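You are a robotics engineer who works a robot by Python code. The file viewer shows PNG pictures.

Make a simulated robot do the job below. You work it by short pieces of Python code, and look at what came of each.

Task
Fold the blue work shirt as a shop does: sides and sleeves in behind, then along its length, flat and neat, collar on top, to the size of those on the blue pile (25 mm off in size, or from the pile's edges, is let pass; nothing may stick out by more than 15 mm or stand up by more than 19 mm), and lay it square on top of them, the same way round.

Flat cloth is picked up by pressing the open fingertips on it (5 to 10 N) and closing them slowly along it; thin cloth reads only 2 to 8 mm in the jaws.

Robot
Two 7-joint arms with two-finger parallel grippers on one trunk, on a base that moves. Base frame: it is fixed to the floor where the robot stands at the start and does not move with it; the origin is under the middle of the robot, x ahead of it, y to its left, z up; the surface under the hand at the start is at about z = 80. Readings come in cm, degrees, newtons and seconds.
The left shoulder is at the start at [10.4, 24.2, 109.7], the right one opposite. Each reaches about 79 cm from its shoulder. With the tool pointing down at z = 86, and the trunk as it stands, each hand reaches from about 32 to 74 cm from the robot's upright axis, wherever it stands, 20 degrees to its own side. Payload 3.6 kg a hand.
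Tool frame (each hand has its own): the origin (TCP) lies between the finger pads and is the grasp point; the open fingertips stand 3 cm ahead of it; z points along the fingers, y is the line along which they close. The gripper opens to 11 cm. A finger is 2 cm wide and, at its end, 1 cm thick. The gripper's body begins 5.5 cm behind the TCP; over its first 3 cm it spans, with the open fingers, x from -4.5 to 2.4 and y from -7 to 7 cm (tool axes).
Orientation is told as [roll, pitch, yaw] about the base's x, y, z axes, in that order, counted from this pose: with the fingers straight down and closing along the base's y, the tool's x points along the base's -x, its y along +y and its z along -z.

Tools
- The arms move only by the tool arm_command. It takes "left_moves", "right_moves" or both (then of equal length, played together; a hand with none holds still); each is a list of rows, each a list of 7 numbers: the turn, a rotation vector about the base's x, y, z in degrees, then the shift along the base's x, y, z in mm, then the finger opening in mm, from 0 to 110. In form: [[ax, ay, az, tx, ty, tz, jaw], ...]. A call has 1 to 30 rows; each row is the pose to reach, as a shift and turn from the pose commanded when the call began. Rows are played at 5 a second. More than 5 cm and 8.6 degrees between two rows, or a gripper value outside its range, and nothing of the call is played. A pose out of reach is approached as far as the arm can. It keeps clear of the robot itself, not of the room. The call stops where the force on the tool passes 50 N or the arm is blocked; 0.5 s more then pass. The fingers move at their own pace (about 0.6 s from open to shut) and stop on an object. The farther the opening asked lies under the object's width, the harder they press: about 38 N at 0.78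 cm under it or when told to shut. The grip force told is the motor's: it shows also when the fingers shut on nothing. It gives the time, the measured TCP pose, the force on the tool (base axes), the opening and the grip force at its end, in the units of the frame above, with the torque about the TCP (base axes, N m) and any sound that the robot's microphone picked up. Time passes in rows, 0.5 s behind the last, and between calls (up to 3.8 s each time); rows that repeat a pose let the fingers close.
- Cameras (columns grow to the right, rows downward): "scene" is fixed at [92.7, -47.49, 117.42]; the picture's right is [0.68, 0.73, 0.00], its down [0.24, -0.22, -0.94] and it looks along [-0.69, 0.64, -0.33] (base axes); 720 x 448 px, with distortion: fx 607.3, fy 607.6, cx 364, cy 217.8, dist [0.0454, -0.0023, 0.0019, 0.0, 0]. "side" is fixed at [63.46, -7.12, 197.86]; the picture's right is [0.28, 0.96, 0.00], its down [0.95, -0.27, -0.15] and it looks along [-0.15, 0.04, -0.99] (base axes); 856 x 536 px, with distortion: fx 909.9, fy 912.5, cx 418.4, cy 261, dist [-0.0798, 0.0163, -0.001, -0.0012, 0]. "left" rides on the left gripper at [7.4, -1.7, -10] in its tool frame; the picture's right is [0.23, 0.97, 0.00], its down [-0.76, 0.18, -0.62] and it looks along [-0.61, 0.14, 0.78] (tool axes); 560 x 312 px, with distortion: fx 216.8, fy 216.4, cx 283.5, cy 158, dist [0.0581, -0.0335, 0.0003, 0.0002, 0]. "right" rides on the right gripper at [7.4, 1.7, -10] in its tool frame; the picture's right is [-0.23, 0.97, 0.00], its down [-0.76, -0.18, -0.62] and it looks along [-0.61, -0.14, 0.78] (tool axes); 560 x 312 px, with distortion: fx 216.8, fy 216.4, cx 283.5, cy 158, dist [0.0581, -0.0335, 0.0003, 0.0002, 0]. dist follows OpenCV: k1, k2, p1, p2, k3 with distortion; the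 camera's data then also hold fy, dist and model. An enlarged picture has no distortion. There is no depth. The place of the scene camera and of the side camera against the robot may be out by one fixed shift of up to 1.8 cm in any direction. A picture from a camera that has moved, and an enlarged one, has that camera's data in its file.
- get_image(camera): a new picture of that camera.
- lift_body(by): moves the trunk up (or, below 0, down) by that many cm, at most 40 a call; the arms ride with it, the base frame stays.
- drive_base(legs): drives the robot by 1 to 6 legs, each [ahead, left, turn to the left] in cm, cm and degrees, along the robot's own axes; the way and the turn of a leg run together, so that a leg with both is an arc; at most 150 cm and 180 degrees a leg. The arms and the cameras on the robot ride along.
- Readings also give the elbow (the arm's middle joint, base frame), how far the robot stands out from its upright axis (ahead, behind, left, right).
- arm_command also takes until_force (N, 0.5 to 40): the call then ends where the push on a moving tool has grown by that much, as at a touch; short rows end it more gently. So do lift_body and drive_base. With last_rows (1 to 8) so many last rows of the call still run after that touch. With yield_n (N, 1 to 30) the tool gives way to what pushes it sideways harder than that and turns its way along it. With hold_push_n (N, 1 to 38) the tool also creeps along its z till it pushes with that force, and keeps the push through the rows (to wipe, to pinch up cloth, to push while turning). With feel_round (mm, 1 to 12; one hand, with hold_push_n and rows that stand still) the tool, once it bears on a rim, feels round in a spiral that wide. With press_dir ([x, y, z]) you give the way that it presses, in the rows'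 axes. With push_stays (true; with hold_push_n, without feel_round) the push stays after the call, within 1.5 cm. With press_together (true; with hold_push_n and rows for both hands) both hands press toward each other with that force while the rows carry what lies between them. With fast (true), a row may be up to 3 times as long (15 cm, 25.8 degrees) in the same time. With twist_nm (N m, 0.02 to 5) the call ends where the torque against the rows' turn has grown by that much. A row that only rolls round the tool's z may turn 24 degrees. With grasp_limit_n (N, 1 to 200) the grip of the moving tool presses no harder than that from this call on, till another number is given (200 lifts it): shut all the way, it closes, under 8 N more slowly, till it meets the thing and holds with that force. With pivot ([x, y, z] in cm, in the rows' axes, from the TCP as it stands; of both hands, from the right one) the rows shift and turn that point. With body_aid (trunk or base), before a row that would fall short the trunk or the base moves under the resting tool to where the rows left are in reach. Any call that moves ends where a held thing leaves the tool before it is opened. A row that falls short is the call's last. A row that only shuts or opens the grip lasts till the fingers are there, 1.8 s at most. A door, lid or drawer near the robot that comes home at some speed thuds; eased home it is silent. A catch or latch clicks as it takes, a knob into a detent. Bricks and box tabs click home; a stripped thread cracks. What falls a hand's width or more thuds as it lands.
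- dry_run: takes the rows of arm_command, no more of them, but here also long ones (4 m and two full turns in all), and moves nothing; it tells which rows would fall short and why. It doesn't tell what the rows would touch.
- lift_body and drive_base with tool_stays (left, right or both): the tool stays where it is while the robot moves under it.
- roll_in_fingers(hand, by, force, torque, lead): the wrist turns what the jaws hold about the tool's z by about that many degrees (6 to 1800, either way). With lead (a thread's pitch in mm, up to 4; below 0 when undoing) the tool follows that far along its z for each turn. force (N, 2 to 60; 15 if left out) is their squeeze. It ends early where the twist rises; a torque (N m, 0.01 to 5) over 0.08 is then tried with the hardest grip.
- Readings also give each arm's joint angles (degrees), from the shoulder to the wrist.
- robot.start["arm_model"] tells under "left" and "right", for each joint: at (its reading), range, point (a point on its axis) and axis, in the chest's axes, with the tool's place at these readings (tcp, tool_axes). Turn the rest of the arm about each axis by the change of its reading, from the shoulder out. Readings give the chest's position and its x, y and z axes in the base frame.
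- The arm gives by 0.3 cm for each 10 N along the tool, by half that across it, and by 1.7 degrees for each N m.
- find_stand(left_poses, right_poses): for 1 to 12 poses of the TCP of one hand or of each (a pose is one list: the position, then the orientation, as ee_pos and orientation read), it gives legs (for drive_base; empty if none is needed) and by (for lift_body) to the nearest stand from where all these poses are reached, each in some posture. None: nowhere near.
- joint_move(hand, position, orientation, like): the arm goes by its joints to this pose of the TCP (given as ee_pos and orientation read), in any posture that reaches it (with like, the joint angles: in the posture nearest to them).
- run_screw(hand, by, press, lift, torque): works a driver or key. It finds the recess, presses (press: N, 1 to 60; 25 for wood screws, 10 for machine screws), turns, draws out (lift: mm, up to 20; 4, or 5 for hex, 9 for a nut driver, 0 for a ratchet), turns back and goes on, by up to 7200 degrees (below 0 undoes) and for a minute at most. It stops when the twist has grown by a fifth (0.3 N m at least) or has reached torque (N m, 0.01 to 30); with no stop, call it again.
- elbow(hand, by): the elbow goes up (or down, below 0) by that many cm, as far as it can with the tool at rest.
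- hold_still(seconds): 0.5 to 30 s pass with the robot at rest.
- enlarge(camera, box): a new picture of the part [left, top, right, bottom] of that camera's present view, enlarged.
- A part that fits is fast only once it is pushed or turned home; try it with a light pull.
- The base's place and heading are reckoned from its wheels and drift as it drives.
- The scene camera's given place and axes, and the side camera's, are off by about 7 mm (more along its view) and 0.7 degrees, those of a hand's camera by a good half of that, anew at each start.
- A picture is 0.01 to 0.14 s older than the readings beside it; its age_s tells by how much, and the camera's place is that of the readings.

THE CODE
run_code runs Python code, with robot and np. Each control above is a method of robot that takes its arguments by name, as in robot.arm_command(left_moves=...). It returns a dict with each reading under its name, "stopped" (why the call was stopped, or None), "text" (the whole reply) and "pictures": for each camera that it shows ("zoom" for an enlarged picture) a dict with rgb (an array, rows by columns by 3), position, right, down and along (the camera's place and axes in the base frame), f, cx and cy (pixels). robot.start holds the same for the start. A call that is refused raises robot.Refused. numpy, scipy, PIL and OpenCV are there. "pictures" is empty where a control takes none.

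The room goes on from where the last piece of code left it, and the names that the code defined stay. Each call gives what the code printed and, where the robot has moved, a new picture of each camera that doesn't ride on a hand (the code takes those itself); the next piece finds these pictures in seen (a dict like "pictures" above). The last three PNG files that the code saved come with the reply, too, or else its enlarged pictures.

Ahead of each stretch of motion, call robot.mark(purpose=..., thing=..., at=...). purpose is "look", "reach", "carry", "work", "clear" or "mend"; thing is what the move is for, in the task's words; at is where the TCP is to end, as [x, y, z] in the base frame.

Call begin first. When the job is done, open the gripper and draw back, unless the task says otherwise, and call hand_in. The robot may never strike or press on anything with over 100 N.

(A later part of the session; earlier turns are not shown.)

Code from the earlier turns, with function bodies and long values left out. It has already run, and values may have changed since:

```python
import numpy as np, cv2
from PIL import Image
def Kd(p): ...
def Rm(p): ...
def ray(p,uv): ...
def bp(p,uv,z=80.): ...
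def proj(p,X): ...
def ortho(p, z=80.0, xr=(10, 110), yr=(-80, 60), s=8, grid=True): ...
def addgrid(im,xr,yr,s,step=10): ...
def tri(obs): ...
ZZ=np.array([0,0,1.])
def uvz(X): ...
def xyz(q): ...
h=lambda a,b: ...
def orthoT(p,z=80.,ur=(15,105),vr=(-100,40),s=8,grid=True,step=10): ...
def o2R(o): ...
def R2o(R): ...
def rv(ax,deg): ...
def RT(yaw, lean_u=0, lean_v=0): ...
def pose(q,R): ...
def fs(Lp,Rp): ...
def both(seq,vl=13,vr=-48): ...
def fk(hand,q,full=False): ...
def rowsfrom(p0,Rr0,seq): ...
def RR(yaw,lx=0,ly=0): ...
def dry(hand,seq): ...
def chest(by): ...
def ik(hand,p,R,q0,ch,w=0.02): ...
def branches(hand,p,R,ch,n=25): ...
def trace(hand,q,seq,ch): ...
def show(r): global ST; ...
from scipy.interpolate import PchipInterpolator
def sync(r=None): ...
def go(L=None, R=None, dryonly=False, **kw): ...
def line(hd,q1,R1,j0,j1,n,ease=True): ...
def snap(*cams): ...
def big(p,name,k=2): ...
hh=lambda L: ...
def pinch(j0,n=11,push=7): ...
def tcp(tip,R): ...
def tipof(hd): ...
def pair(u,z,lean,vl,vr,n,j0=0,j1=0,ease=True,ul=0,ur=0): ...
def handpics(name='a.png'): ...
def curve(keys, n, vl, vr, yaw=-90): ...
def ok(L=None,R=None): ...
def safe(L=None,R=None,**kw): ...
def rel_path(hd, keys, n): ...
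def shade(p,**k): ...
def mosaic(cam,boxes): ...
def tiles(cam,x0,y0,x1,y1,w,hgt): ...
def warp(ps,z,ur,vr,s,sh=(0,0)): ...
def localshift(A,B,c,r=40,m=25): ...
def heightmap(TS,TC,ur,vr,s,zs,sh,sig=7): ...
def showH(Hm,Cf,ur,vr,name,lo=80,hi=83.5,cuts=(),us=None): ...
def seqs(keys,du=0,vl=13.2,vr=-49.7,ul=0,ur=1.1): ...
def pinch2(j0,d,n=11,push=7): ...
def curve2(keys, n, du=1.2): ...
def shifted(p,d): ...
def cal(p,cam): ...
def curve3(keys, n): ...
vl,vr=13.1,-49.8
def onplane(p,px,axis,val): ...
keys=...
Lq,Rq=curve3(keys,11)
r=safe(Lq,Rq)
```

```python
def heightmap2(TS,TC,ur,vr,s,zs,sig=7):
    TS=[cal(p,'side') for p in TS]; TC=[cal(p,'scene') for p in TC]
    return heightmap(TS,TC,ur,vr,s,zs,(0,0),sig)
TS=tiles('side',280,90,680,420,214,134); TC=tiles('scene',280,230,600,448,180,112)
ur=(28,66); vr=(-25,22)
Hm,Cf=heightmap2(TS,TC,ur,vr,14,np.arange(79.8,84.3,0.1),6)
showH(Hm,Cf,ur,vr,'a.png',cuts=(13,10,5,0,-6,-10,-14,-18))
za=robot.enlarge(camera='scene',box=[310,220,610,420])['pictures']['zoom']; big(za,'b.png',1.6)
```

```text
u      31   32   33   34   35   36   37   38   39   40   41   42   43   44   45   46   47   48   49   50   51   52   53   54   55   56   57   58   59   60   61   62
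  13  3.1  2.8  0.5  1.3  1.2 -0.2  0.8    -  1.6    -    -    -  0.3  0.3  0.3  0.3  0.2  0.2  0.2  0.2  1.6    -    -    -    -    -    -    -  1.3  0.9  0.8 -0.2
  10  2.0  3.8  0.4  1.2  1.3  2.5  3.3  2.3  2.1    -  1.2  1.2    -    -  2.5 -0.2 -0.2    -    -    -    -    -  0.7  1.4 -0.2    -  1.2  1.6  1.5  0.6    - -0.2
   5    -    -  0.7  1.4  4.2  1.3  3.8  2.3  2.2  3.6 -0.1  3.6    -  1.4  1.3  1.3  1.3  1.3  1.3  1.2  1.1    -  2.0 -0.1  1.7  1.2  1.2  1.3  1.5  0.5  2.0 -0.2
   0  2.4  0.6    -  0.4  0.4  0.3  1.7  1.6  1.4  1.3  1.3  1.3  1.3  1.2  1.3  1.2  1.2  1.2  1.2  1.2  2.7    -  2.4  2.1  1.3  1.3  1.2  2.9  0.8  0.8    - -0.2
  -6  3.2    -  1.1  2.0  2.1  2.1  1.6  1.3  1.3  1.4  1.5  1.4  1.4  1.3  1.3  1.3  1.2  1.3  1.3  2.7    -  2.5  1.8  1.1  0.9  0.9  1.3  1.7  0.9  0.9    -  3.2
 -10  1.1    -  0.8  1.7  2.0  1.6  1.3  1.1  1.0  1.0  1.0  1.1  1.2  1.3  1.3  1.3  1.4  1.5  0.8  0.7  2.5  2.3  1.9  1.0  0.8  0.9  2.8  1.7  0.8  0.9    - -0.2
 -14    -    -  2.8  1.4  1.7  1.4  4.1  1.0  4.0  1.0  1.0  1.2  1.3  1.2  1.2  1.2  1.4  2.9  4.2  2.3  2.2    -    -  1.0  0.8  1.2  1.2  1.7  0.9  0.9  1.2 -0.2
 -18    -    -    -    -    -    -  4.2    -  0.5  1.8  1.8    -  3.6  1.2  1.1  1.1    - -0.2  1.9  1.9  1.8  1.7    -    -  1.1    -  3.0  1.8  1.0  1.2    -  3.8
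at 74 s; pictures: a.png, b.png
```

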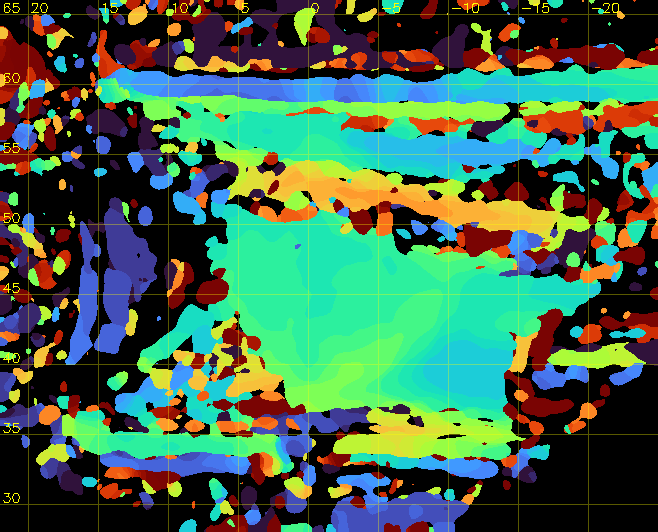

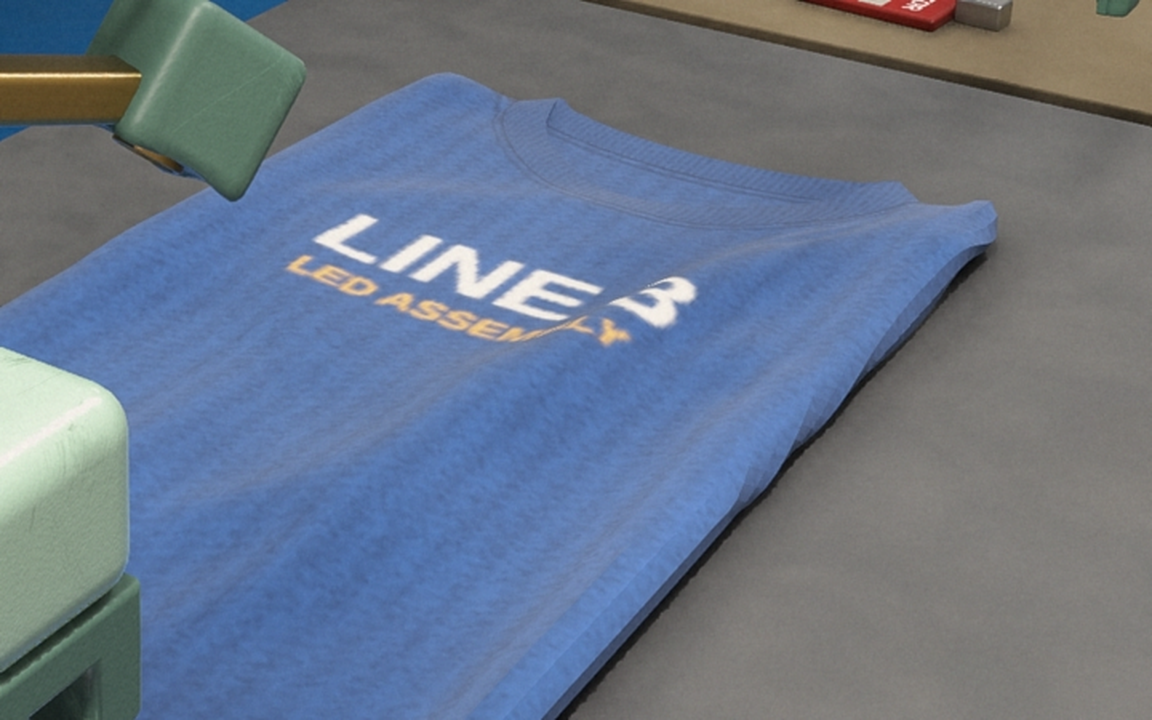

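```python
Qs=snap('side','scene'); sd=cal(Qs['side'],'side'); sc=cal(Qs['scene'],'scene')
X,e=tri([(sd,(276,81)),(sc,(182,212))]); print('plate',uvz(X),e)
for z in [95,100,105,110,115,120]:
    print(z,uvz(bp(sd,[(200,112),(240,106),(280,92),(320,66)],z))[:,:2].ravel())
print('base',ST['robot x, y, heading'],ST['chest position'],ST['chest axes'])
def RY(yaw,lean=0):
    # lean about the ridge (tool x); positive: wrist toward tool +y side at yaw -90 (= +u)
    return rv(ZZ,yaw+90)@RT(-90,lean)
def hold(c,ang,z,half,lean=0,j=0):
    # c: (u,v) of the middle; ang: 0 = left hand far (+u), 90 = left hand on the left
    a=np.radians(ang); d=np.array([np.cos(a),np.sin(a),0])*half; R=RY(-180+ang,lean); m=np.array([c[0],c[1],z])
    return (tcp(m+d,R),R,j),(tcp(m-d,R),R,j)
def HS(keys):
    o=[hold(*k) for k in keys]; return [a for a,b in o],[b for a,b in o]
pre=[((52,-19),40,92,22),((46.3,-19),0,86,10.4),((46.3,-19),0,80,10.4),((46.3,-14),0,95,10.4),((46.3,-9),0,116,10.4),((46,-13),45,120,10.4),((44,-18),90,122,10.4)]
Ls,Rs=HS(pre); Ls[0]=(np.array([58,-3,94.]),RT(-135),60); Rs[0]=(np.array([48,-35,94.]),RT(-135),60)
print(ok(Ls,Rs))
for rel0 in [22,26,30,36]:
    L2,R2=HS([((1.9+rel0,-18),90,120,10.4,0),((1.9+rel0+12,-18),90,110,10.4,0),((1.9+50,-18),90,92,10.4,5),((1.9+56.5,-18),90,86,10.4,15),((1.9+61,-18),90,88,10.4,0)])
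    print(rel0,ok(Ls+L2,Rs+R2))
```

```text
plate [ 17.27 -17.69  92.  ] [0.02, 0.02]
95 [ 17.64 -27.42  19.21 -22.91  19.89 -17.96  19.24 -12.33]
100 [ 19.67 -27.08  21.17 -22.78  21.82 -18.08  21.19 -12.72]
105 [ 21.7  -26.73  23.13 -22.66  23.74 -18.2   23.15 -13.11]
110 [ 23.74 -26.39  25.08 -22.53  25.66 -18.31  25.1  -13.5 ]
115 [ 25.77 -26.04  27.04 -22.41  27.59 -18.43  27.06 -13.89]
120 [ 27.8  -25.7   28.99 -22.29  29.51 -18.54  29.01 -14.28]
base [5.54, -17.24, 11.9] [10.63, -16.36, 120.1] [[0.9702, 0.2008, -0.1355], [-0.2027, 0.9792, 0.0], [0.1327, 0.0275, 0.9908]]
left hand would fall short: row 7 (row 7: joint 5 at its end (1 is at the shoulder); short by 5.8 cm and 26.0 degrees; another posture of the arm reaches the last pose; with body_aid the robot looks for a place from which the rows are in reach)
22 left hand would fall short: row 7, 8, 9 (row 7: joint 5 at its end (1 is at the shoulder); short by 5.8 cm and 26.0 degrees; another posture of the arm reaches the last pose; with body_aid the robot looks for a place from which the rows are in reach)
26 left hand would fall short: row 7, 8, 9 (row 7: joint 5 at its end (1 is at the shoulder); short by 5.8 cm and 26.0 degrees; another posture of the arm reaches the last pose; with body_aid the robot looks for a place from which the rows are in reach)
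30 left hand would fall short: row 7, 8 (row 7: joint 5 at its end (1 is at the shoulder); short by 5.8 cm and 26.0 degrees; another posture of the arm reaches the last pose; with body_aid the robot looks for a place from which the rows are in reach)
36 left hand would fall short: row 7, 8 (row 7: joint 5 at its end (1 is at the shoulder); short by 5.8 cm and 26.0 degrees; another posture of the arm reaches the last pose; with body_aid the robot looks for a place from which the rows are in reach)
at 74 s; pictures: scene, side
```

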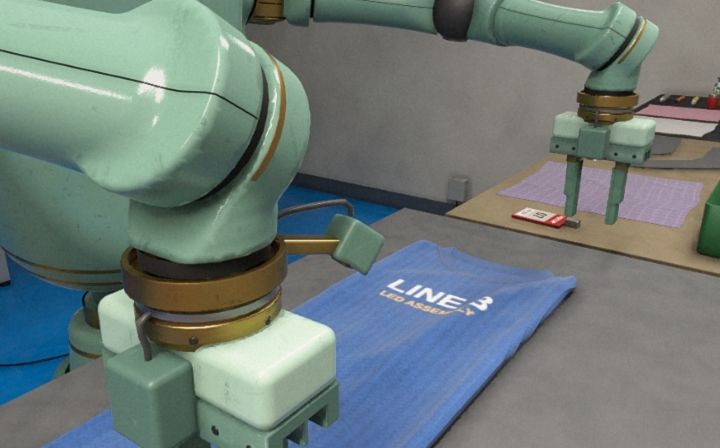

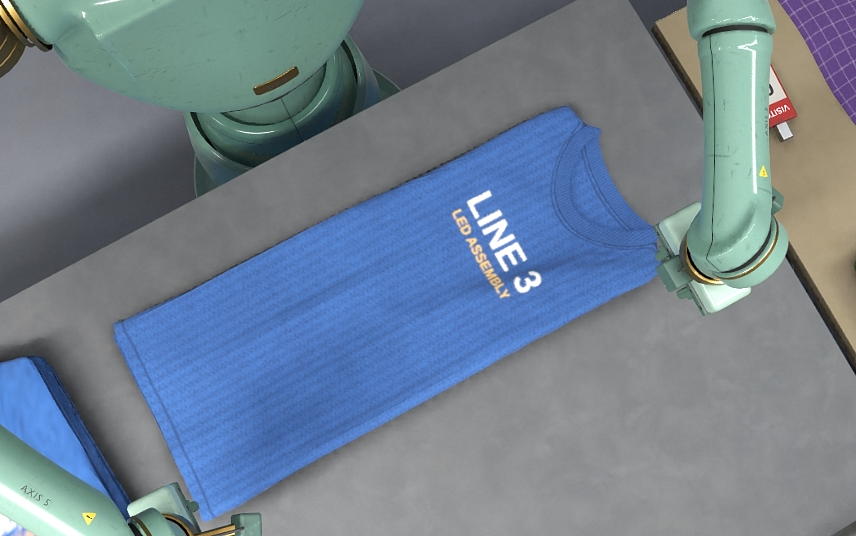

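```python
base=[((52,-19),40,92,22),((46.3,-19),0,86,10.4),((46.3,-19),0,80,10.4),((46.3,-14),0,95,10.4),((46.3,-9),0,116,10.4)]
for lean in [-10,-20,-30]:
  for rel0 in [32,38]:
    Ls,Rs=HS(base+[((46,-13),45,119,10.4,lean/2),((44,-18),90,121.5,10.4,lean),((1.9+rel0,-18),90,121.5,10.4,lean),((1.9+rel0,-18),90,119,10.4,lean),((1.9+rel0+16,-18),90,104,10.4,0)])
    Ls[0]=(np.array([58,-3,94.]),RT(-135),60); Rs[0]=(np.array([48,-35,94.]),RT(-135),60)
    print(lean,rel0,ok(Ls,Rs)[:170])
r=robot.find_stand(left_poses=[pose((66,-62,88),RT(-84,15))],right_poses=[pose((68,-82,88),RT(-84,15))]); print(r['legs'],r['by'])
r=robot.find_stand(left_poses=[pose((60,-62,88),RT(-84,15))],right_poses=[pose((62,-82,88),RT(-84,15))]); print(r['legs'],r['by'])
```

```text
-10 32 every row is in reach
-10 38 every row is in reach
-20 32 every row is in reach
-20 38 every row is in reach
-30 32 every row is in reach
-30 38 every row is in reach
None None
[[7.5, -52.5, 0.0]] 0.0
at 74 s; pictures: scene, side
```

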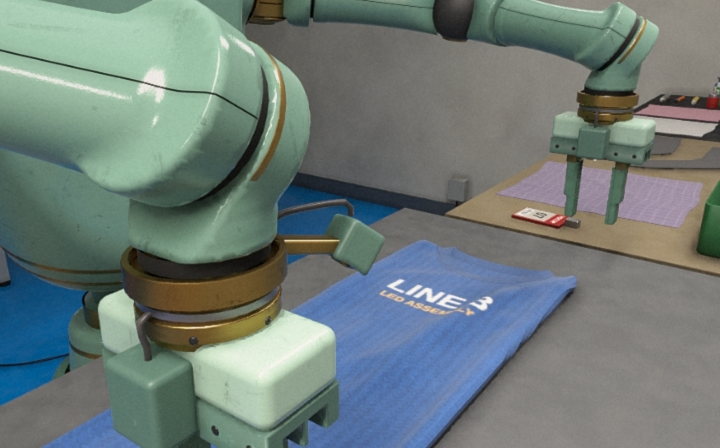

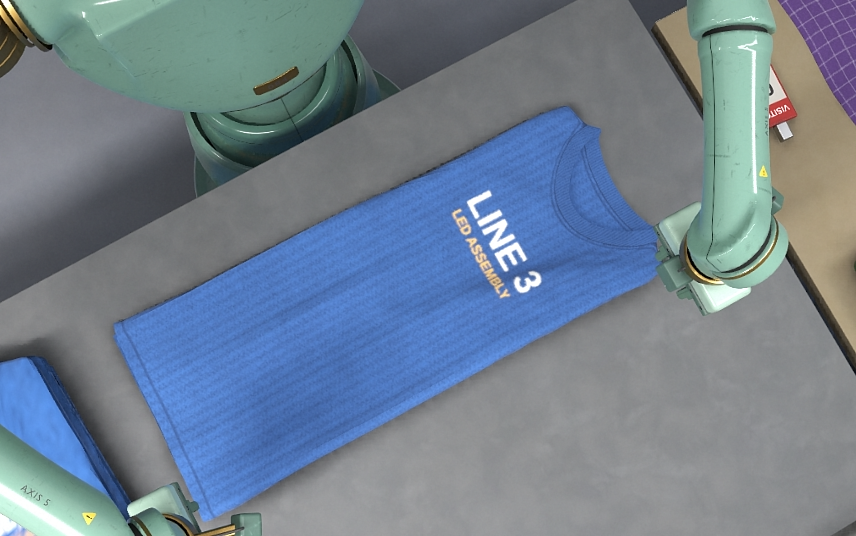

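```python
Lq=line('left',(56.6,-19,88.5),RT(-179.9),40,60,13); Rq=line('right',(35.9,-19,88.5),RT(-179.9),40,60,13)
robot.mark(purpose='reach',thing='blue work shirt: middle of its length',at=[float(a) for a in xyz((56.6,-19,83.2))])
r=safe(Lq,Rq)
if r:
    Q=handpics()
    a=orthoT(Q['left'],z=81.3,ur=(25,68),vr=(-55,20),s=10,step=5); b=orthoT(Q['right'],z=81.3,ur=(25,68),vr=(-55,20),s=10,step=5)
    Image.fromarray(np.vstack([a,b])).save('b.png')
```

```text
stopped None clock 77.2
left uvz [ 56.42 -19.01  88.18] ori [-0.3, -0.2, -168.4] F [-0.61  0.02  0.3 ] gap 5.82 grip 0.0 q [  81.    1.  -86.   59.  106. -102.  -90.]
right uvz [ 35.81 -18.99  88.19] ori [0.0, 0.1, -168.3] F [ 0.18 -0.14  0.1 ] gap 5.82 grip 0.0 q [  77.   15.  -95.  114. -147.  108.   65.]
base [  1.91 -18.01] 11.9 chest [10.64, -16.36, 120.07]
at 77 s; pictures: scene, side, a.png, b.png
```

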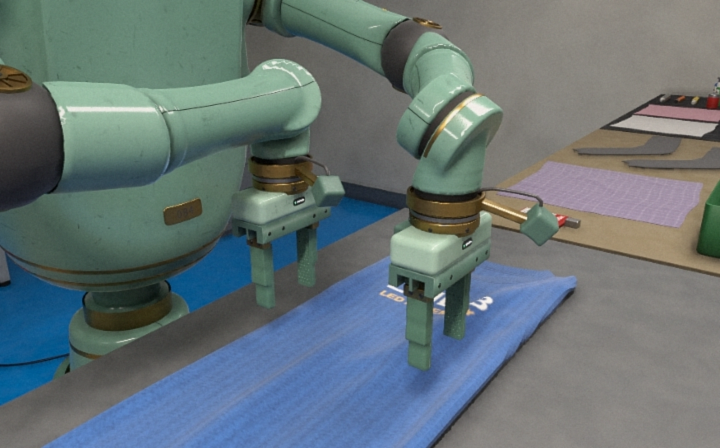

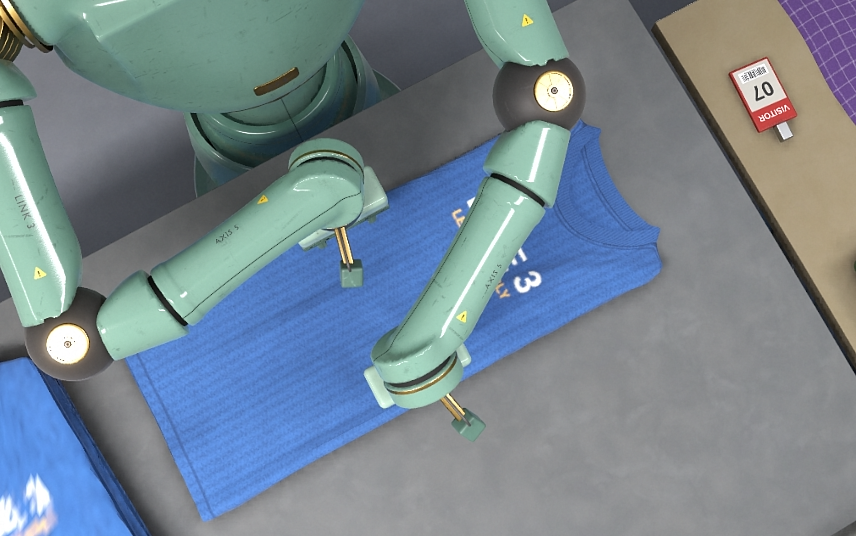

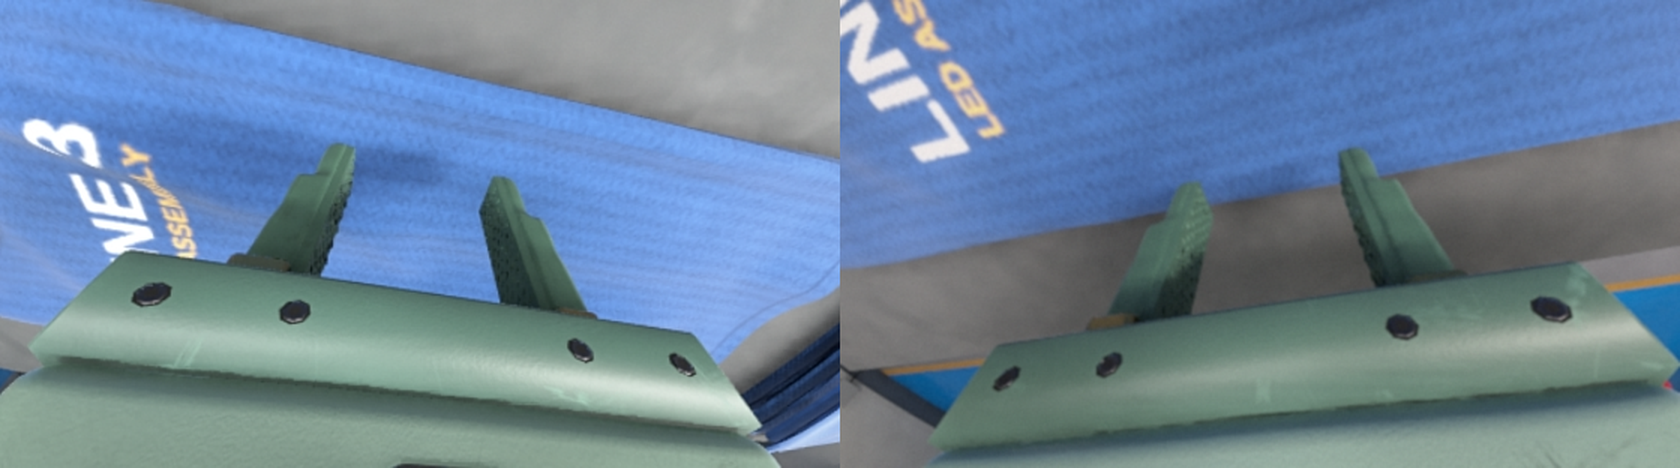

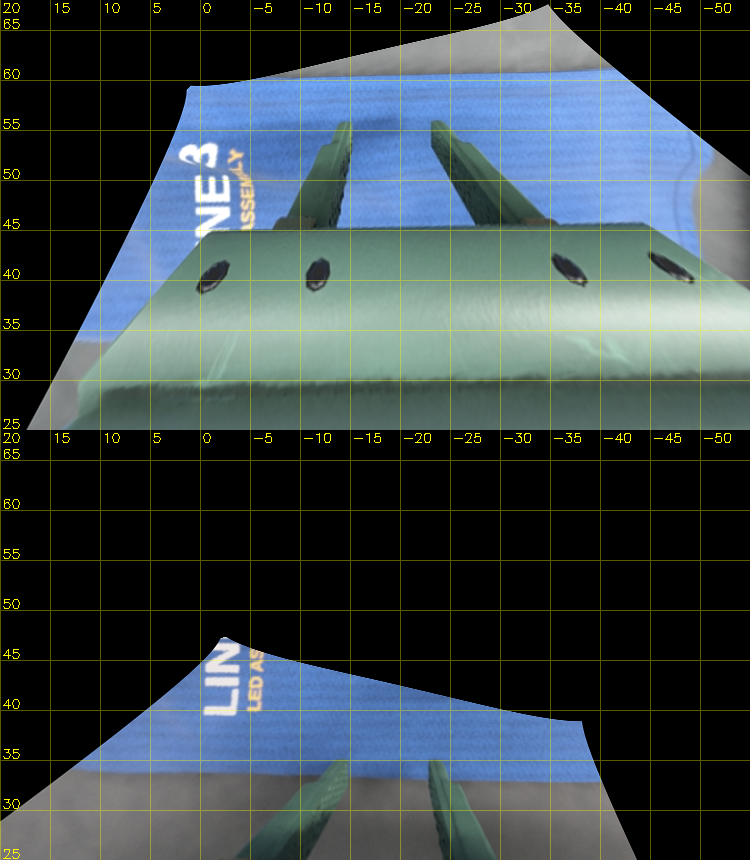

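```python
sd=cal(snap('side')['side'],'side')
print(uvz(bp(sd,[(659,229),(599,128),(661,268),(204,521)],80.8)))
Rg=RT(-179.9)
gL=np.array([57.0,-19,84.0]); gR=np.array([36.2,-19,84.0])
r=safe(line('left',gL,Rg,60,60,4),line('right',gR,Rg,60,60,4))
robot.mark(purpose='work',thing='blue work shirt: fold along its length',at=[float(a) for a in xyz((57,-19,83.2))])
r=go([(gL,Rg,60)]*6,[(gR,Rg,60)]*6,hold_push_n=8)
if min(ST['left_contact_force'][2],ST['right_contact_force'][2])>4.5:
    r=pinch(60,n=12,push=8)
Q=handpics()
```

```text
[[ 54.44  18.15  80.8 ]
 [ 38.81  17.9   80.8 ]
 [ 59.05  15.78  80.8 ]
 [ 60.07 -51.18  80.8 ]]
stopped None clock 78.4
left uvz [ 56.8  -19.02  83.69] ori [-0.3, -0.2, -168.3] F [-0.18 -0.37  0.5 ] gap 5.82 grip 0.1 q [ 76.  -2. -87.  51. 100. -96. -97.]
right uvz [ 36.02 -19.07  83.64] ori [-0.1, 0.0, -168.1] F [-0.28 -0.35  0.3 ] gap 5.82 grip 0.0 q [  74.   15. -100.  109. -148.  100.   66.]
base [  1.91 -18.01] 11.9 chest [10.62, -16.35, 120.18]
stopped None clock 79.7
left uvz [ 56.87 -19.04  83.11] ori [-0.4, 0.3, -168.5] F [0.04 0.2  7.9 ] gap 5.8 grip 0.1 q [ 76.  -2. -87.  50.  99. -95. -98.]
right uvz [ 36.07 -19.03  83.17] ori [-0.1, 0.1, -168.1] F [-0.09 -1.41  8.6 ] gap 5.82 grip 0.0 q [  74.   15. -100.  108. -148.  100.   66.]
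base [  1.91 -18.01] 11.9 chest [10.51, -16.37, 120.18]
stopped None clock 89.6
left uvz [ 56.84 -19.13  83.12] ori [-0.2, 0.2, -168.0] F [-0.2   0.04  7.6 ] gap 0.67 grip 12.9 q [ 76.  -2. -86.  50.  98. -95. -98.]
right uvz [ 36.04 -18.98  83.21] ori [-0.3, 0.3, -167.8] F [ 0.98 -0.2   8.3 ] gap 0.81 grip 13.6 q [  74.   15. -100.  108. -148.  100.   66.]
base [  1.91 -18.01] 11.9 chest [10.53, -16.36, 120.17]
at 90 s; pictures: scene, side, a.png
```

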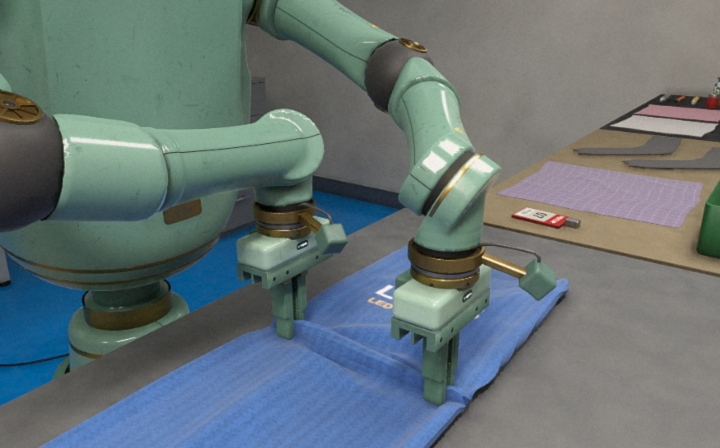

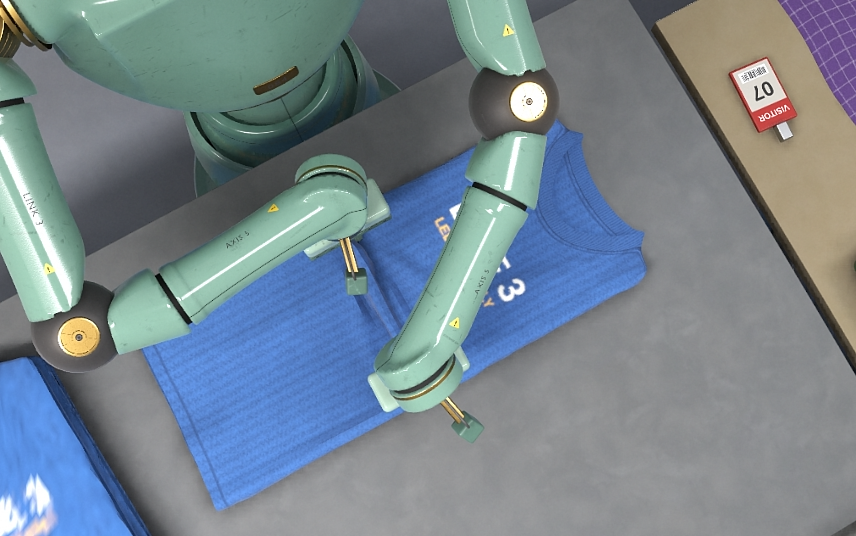

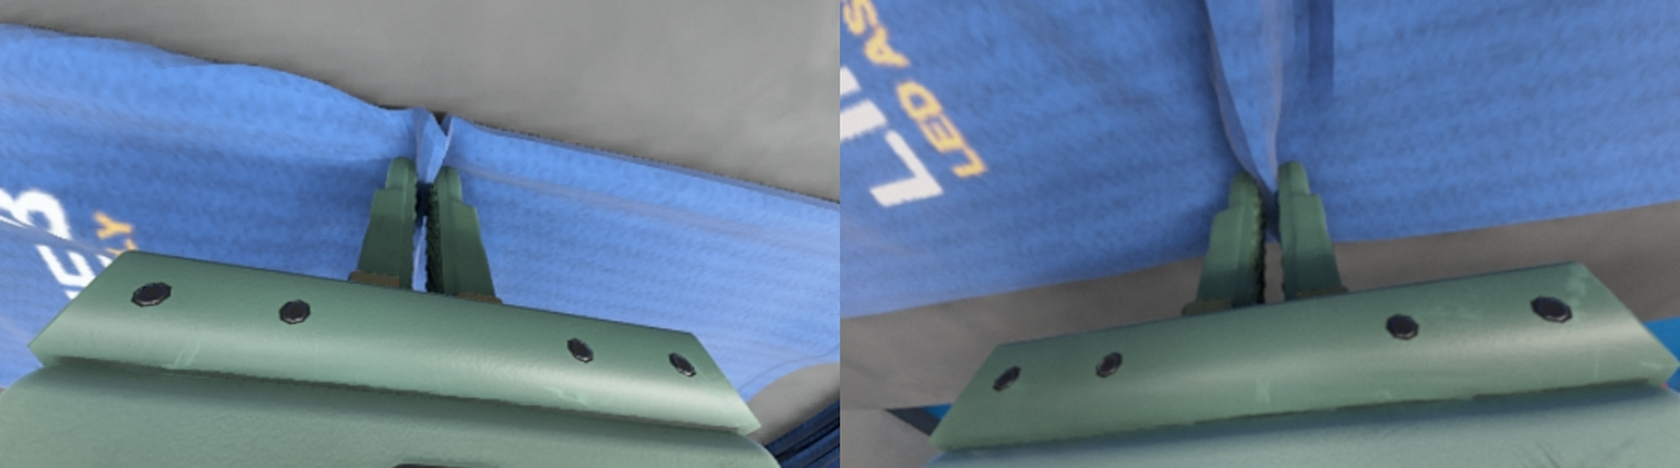

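```python
def hcurve(keys,n):
    # keys: (t,u,v,ang,z,half,lean,jaw)
    k=np.array(keys,float); f=PchipInterpolator(k[:,0],k[:,1:],axis=0); o=[]
    for i in range(1,n+1):
        u,v,a,z,hf,l,j=f(k[0,0]+(k[-1,0]-k[0,0])*i/n); o.append(((u,v),max(a,0.1),z,hf,l,float(np.clip(j,0,110))))
    return HS(o)
Lq,Rq=hcurve([(0,46.45,-19.05,0,80.15,10.4,0,0),(2,46.45,-18.5,0,82.2,10.5,0,0),(9,46.45,-13.5,0,95,10.7,0,0),(11,46.45,-12.5,0,97.5,10.7,0,0)],11)
robot.mark(purpose='work',thing='blue work shirt: fold along its length',at=[float(a) for a in xyz((57,-9,120))])
r=safe(Lq,Rq)
Q=handpics()
za=robot.enlarge(camera='scene',box=[300,150,640,448])['pictures']['zoom']; big(za,'b.png',1.6)
```

```text
stopped None clock 92.3
left uvz [ 57.14 -12.31 100.05] ori [0.0, -0.1, -168.3] F [-1.16 -0.17 -0.2 ] gap 0.64 grip 11.3 q [  92.   14.  -82.   74.  122. -116.  -82.]
right uvz [ 35.86 -12.57 100.22] ori [0.1, -0.5, -168.2] F [ 1.06 -0.32 -0.5 ] gap 0.78 grip 12.6 q [  92.    3.  -87.  108. -132.  116.   66.]
base [  1.91 -18.01] 11.9 chest [10.65, -16.33, 120.17]
at 93 s; pictures: scene, side, a.png, b.png
```

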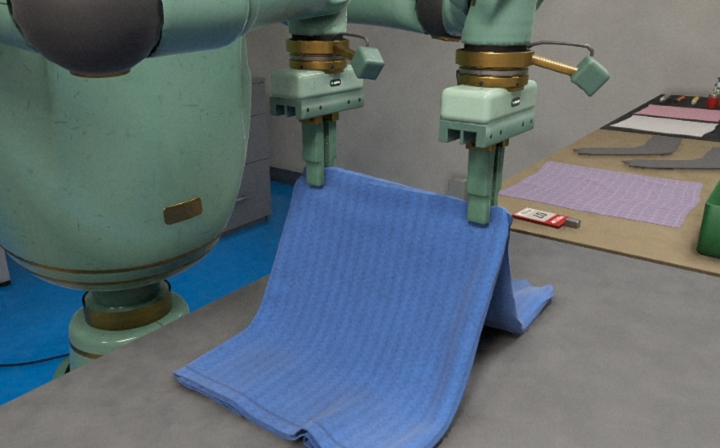

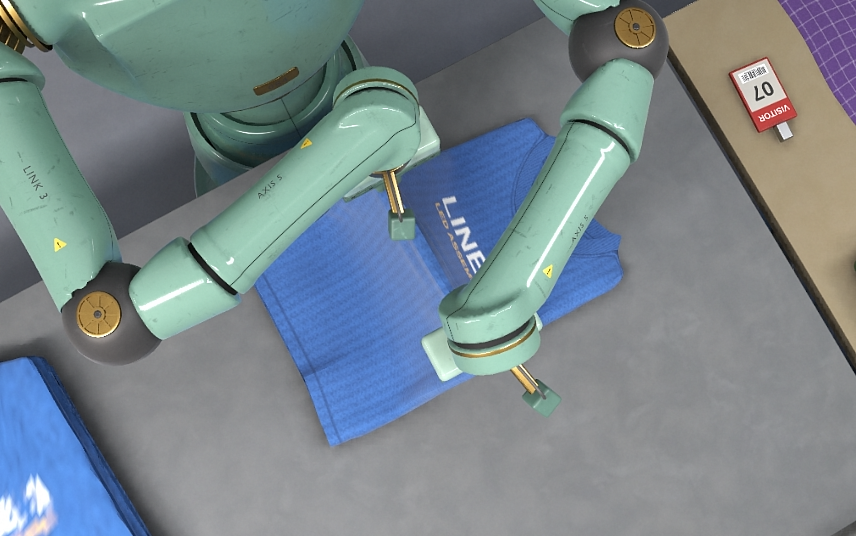

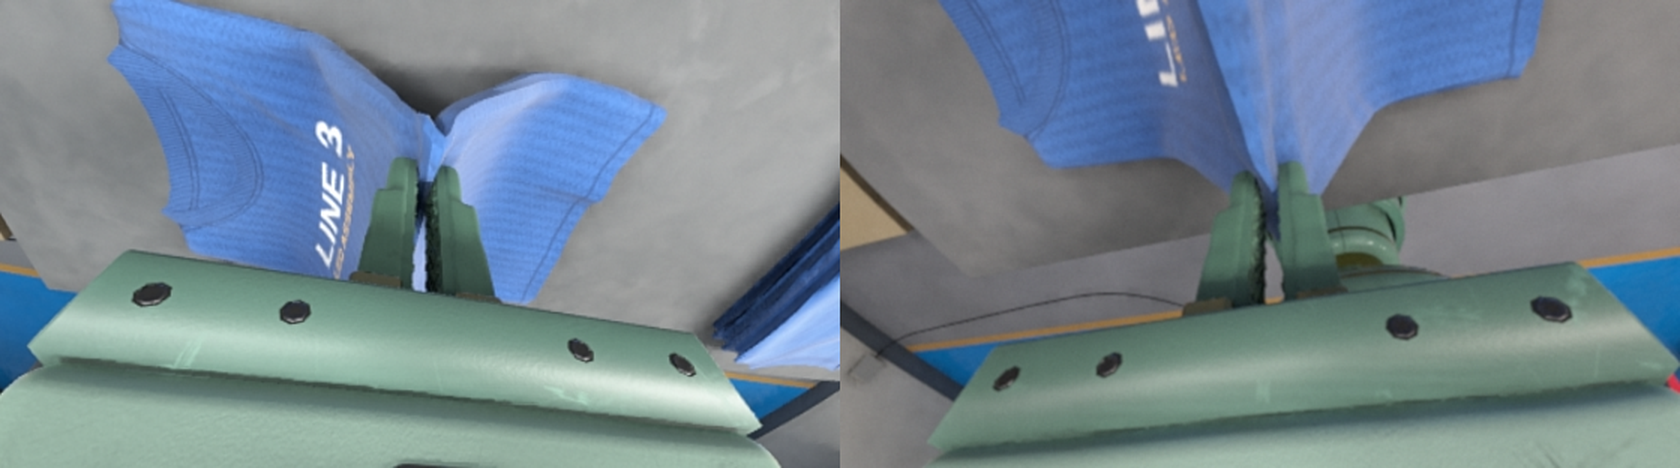

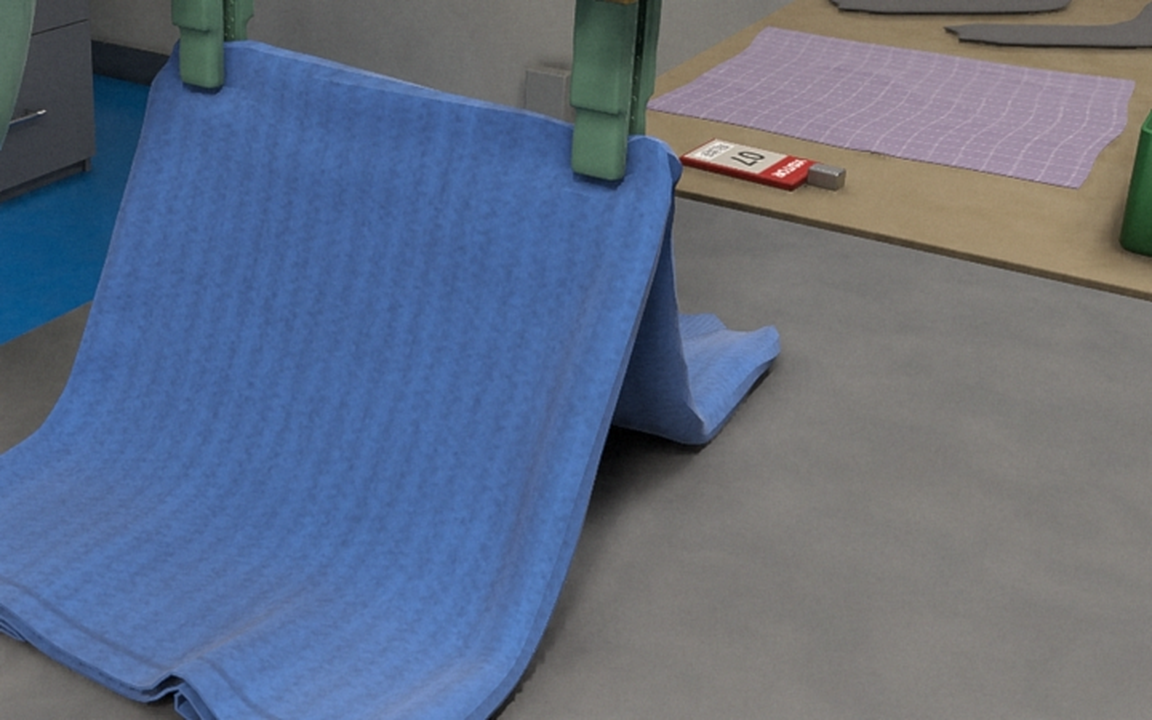

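```python
Lq,Rq=hcurve([(0,46.45,-12.5,0,97.5,10.7,0,0),(2,46.45,-12,0,99.7,10.7,0,0),(8,46.45,-10,0,111,10.7,0,0),(12,46.3,-10.5,3,117,10.7,-1,0),(15,45.6,-12,17,119.5,10.7,-3,0),(21,43,-15.5,52,121.3,10.7,-8,0),(27,40,-17.7,85,122,10.7,-13,0),(30,39.5,-18,90,122,10.7,-14,0)],30)
robot.mark(purpose='carry',thing='folded blue work shirt',at=[float(a) for a in xyz(Lq[-1][0])])
r=safe(Lq,Rq)
if r:
    Q=handpics()
    za=robot.enlarge(camera='scene',box=[150,0,560,330])['pictures']['zoom']; big(za,'b.png',1.8)
```

```text
stopped None clock 99.5
left uvz [ 38.73  -7.19 124.46] ori [13.8, -0.2, -78.3] F [-0.18 -2.82 -0.4 ] gap 0.62 grip 10.2 q [ 153.   33. -104.  117.  156. -101.   19.]
right uvz [ 38.87 -28.72 124.57] ori [13.9, -0.1, -78.3] F [-0.49  2.04  0.6 ] gap 0.76 grip 11.0 q [ 132.   32.  -81.  116. -109.  124.  -47.]
base [  1.91 -18.01] 11.9 chest [10.64, -16.34, 120.14]
at 100 s; pictures: scene, side, a.png, b.png
```

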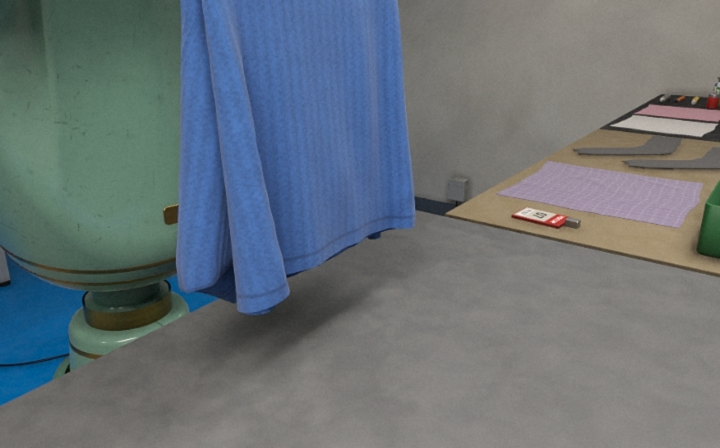

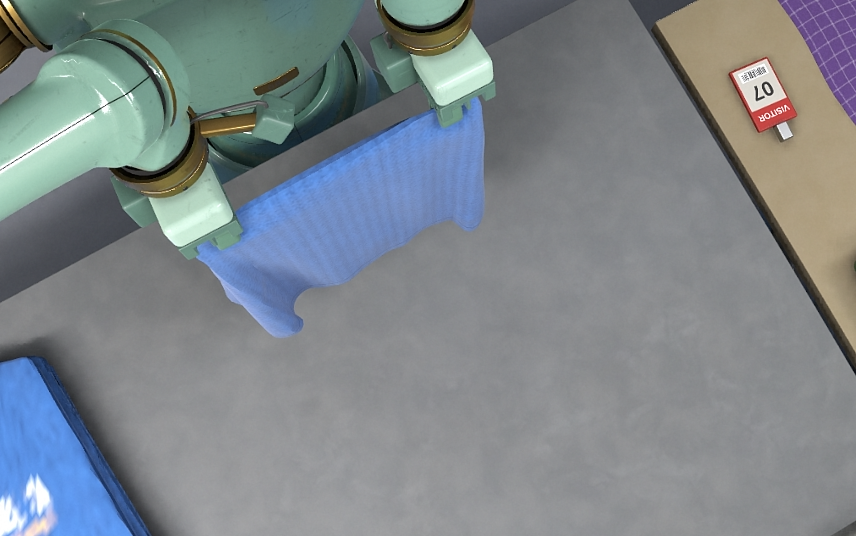

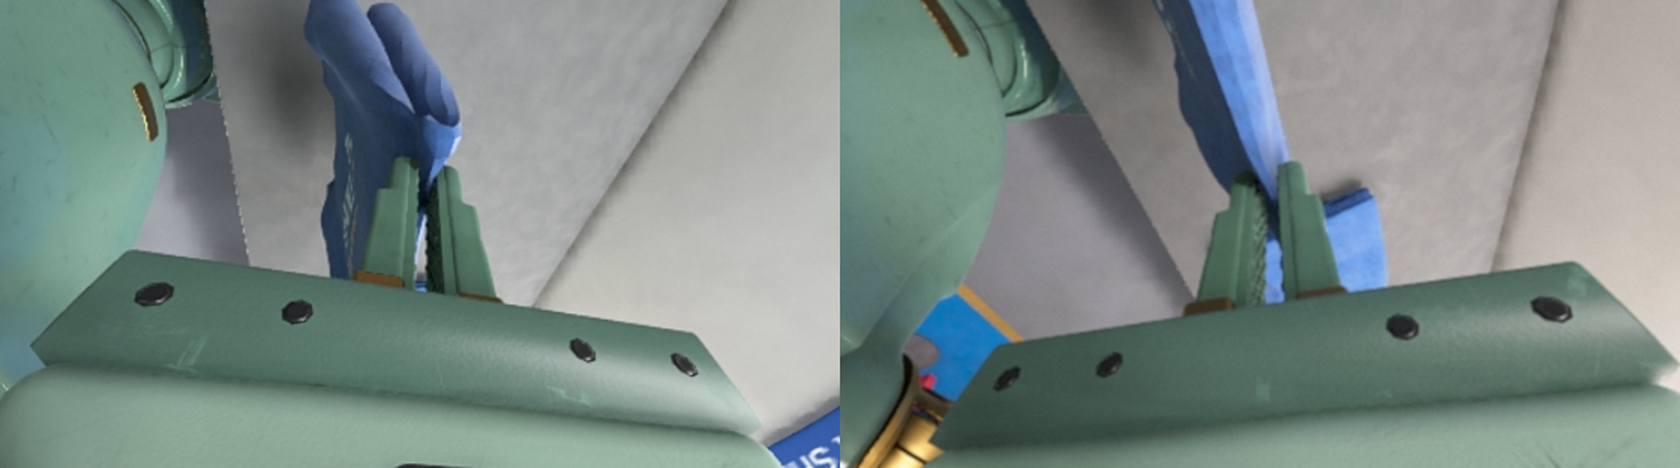

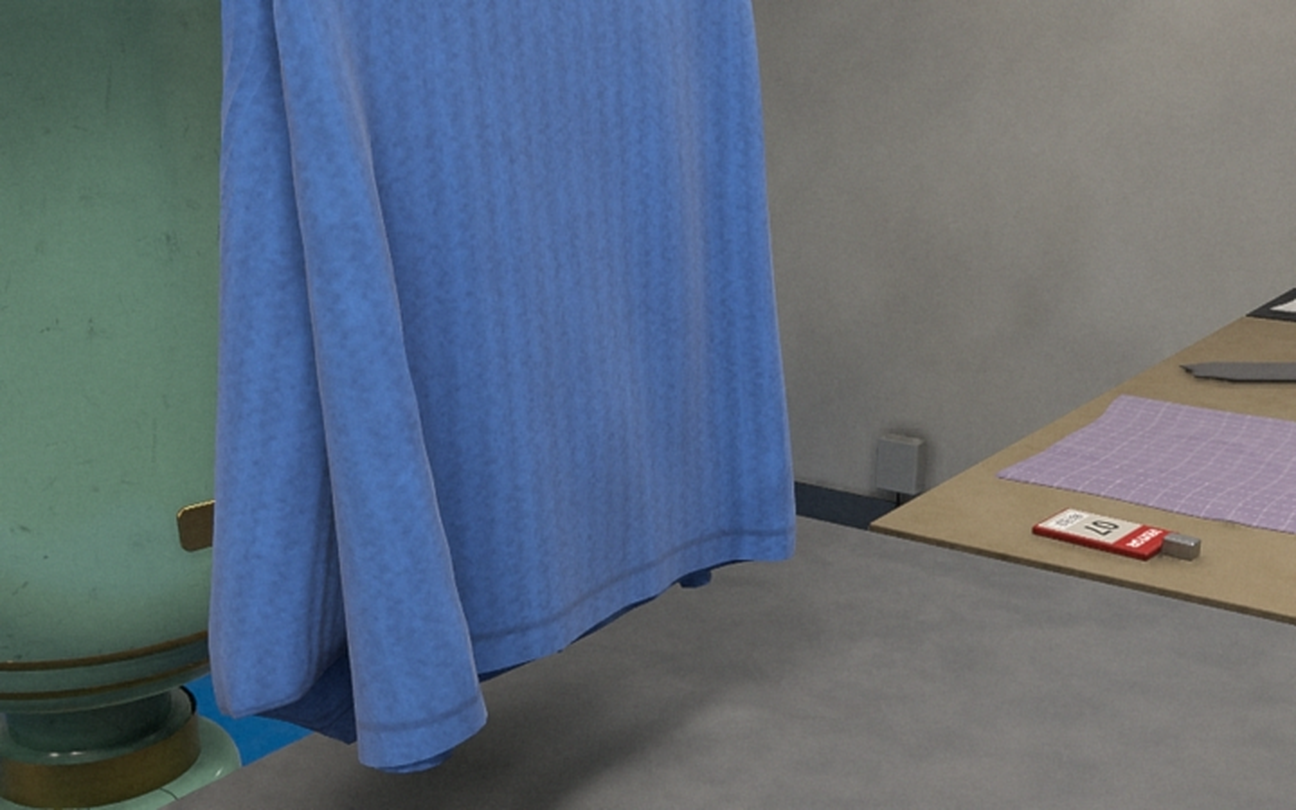

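```python
zs_=robot.enlarge(camera='side',box=[160,80,520,350])['pictures']['zoom']; big(zs_,'a.png',1.4)
zc_=robot.enlarge(camera='scene',box=[150,170,450,340])['pictures']['zoom']; big(zc_,'b.png',1.6)
zl_=robot.enlarge(camera='left',box=[170,0,370,190])['pictures']['zoom']; big(zl_,'c.png',2)
Qs=snap('side','scene'); sd=cal(Qs['side'],'side'); sc=cal(Qs['scene'],'scene')
for n,a,b in [('hem R',(289,296),(301,329)),('hem L',(414,224),(474,230))]:
    X,e=tri([(sc,a),(sd,b)]); print(n,uvz(X),e)
```

```text
hem R [ 45.69 -28.49  92.36] [0.0, 0.0]
hem L [44.9  -5.13 92.37] [0.12, 0.12]
at 100 s; pictures: a.png, b.png, c.png
```

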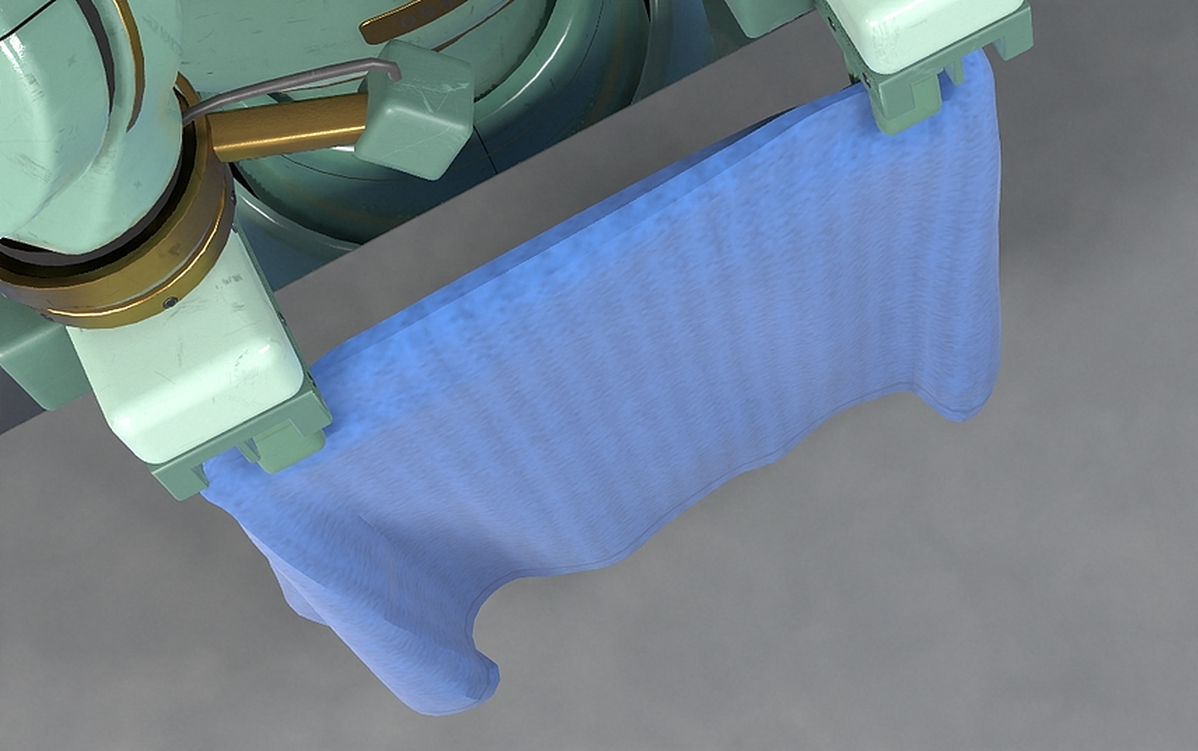

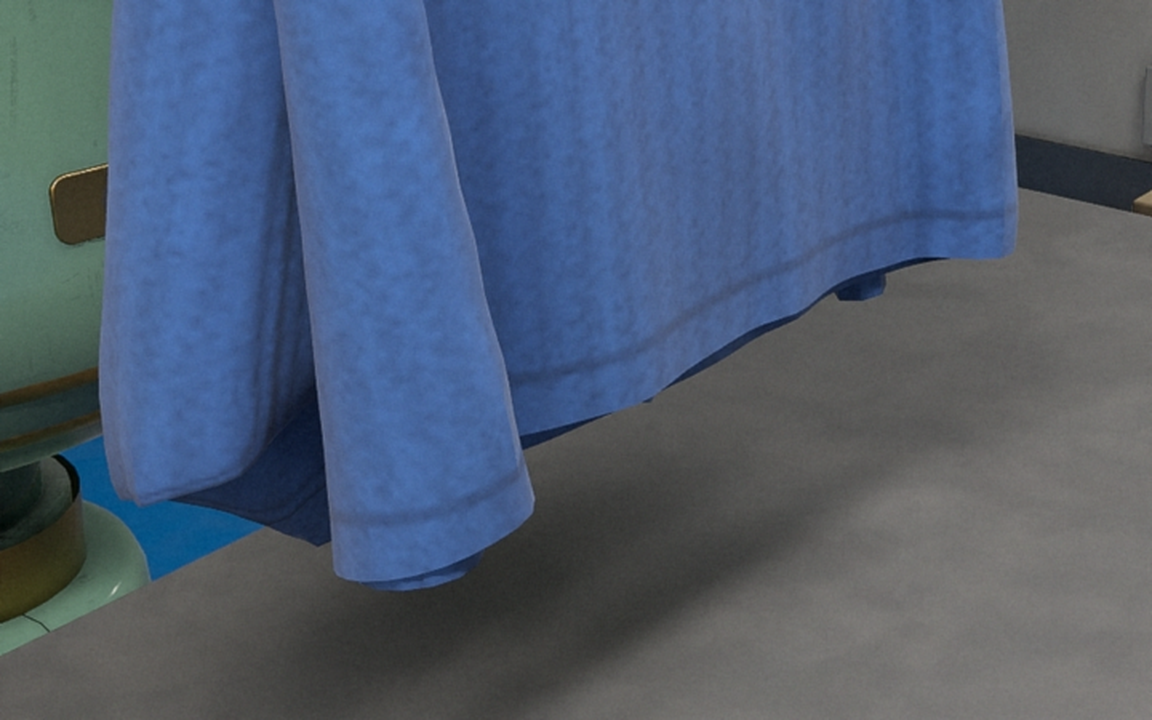

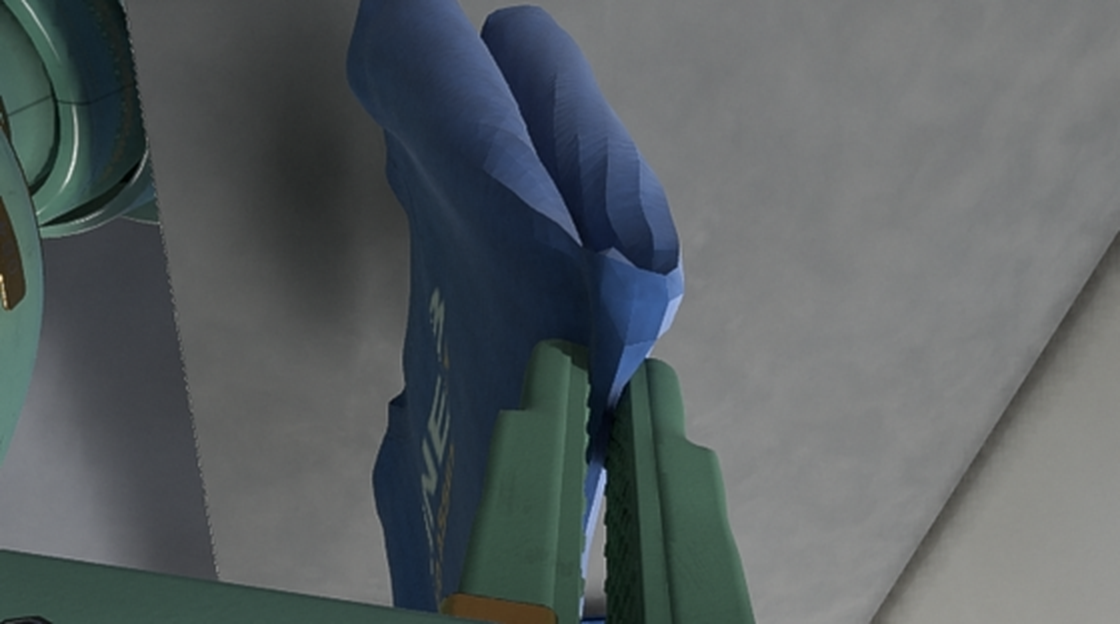

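```python
pts=np.array([(998,370),(985,405),(962,421),(940,412),(915,390),(880,394),(830,415),(775,461),(725,480),(660,530),(620,562),(570,574),(520,578),(490,595),(473,630),(480,650),(498,668),(495,695),(470,712),(430,714),(405,697)])/1.4
W=uvz(bp(cal(zs_,'side'),pts,92.4)); sL=np.r_[0,np.cumsum(np.linalg.norm(np.diff(W,axis=0),axis=1))]
print(np.c_[W[:,:2],sL])
zc2=cal(zc_,'scene')
print('scene hem loop',uvz(bp(zc2,np.array([(535,500),(480,550),(420,575),(370,583),(335,572)])/1.6,92.4))[:,:2].ravel())
print('collar R corner',uvz(bp(zc2,np.array([(105,470),(135,502),(240,470),(315,385)])/1.6,90.3))[:,:2].ravel())
print('collar tips',uvz(bp(zc2,np.array([(318,546),(860,299)])/1.6,87.6))[:,:2].ravel())
```

```text
[[ 43.47  -3.24   0.  ]
 [ 44.55  -4.45   1.63]
 [ 44.7   -5.65   2.83]
 [ 43.92  -6.29   3.84]
 [ 42.58  -6.78   5.27]
 [ 42.04  -8.18   6.77]
 [ 41.85 -10.5    9.09]
 [ 42.52 -13.49  12.16]
 [ 42.25 -15.75  14.43]
 [ 42.87 -19.17  17.91]
 [ 43.3  -21.29  20.07]
 [ 42.77 -23.38  22.23]
 [ 41.94 -25.33  24.35]
 [ 41.99 -26.77  25.79]
 [ 42.98 -28.07  27.42]
 [ 43.87 -28.18  28.32]
 [ 44.9  -27.86  29.4 ]
 [ 45.85 -28.48  30.54]
 [ 46.   -29.72  31.79]
 [ 45.3  -31.24  33.47]
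 [ 44.17 -31.85  34.74]]
scene hem loop [ 45.15 -27.77  45.87 -30.47  45.61 -32.15  44.97 -33.08  43.94 -33.16]
collar R corner [ 31.52 -29.92  33.74 -30.73  34.48 -27.82  31.82 -22.61]
collar tips [ 35.43 -26.14  36.97  -1.86]
at 100 s; pictures: none, as the robot has not moved
```

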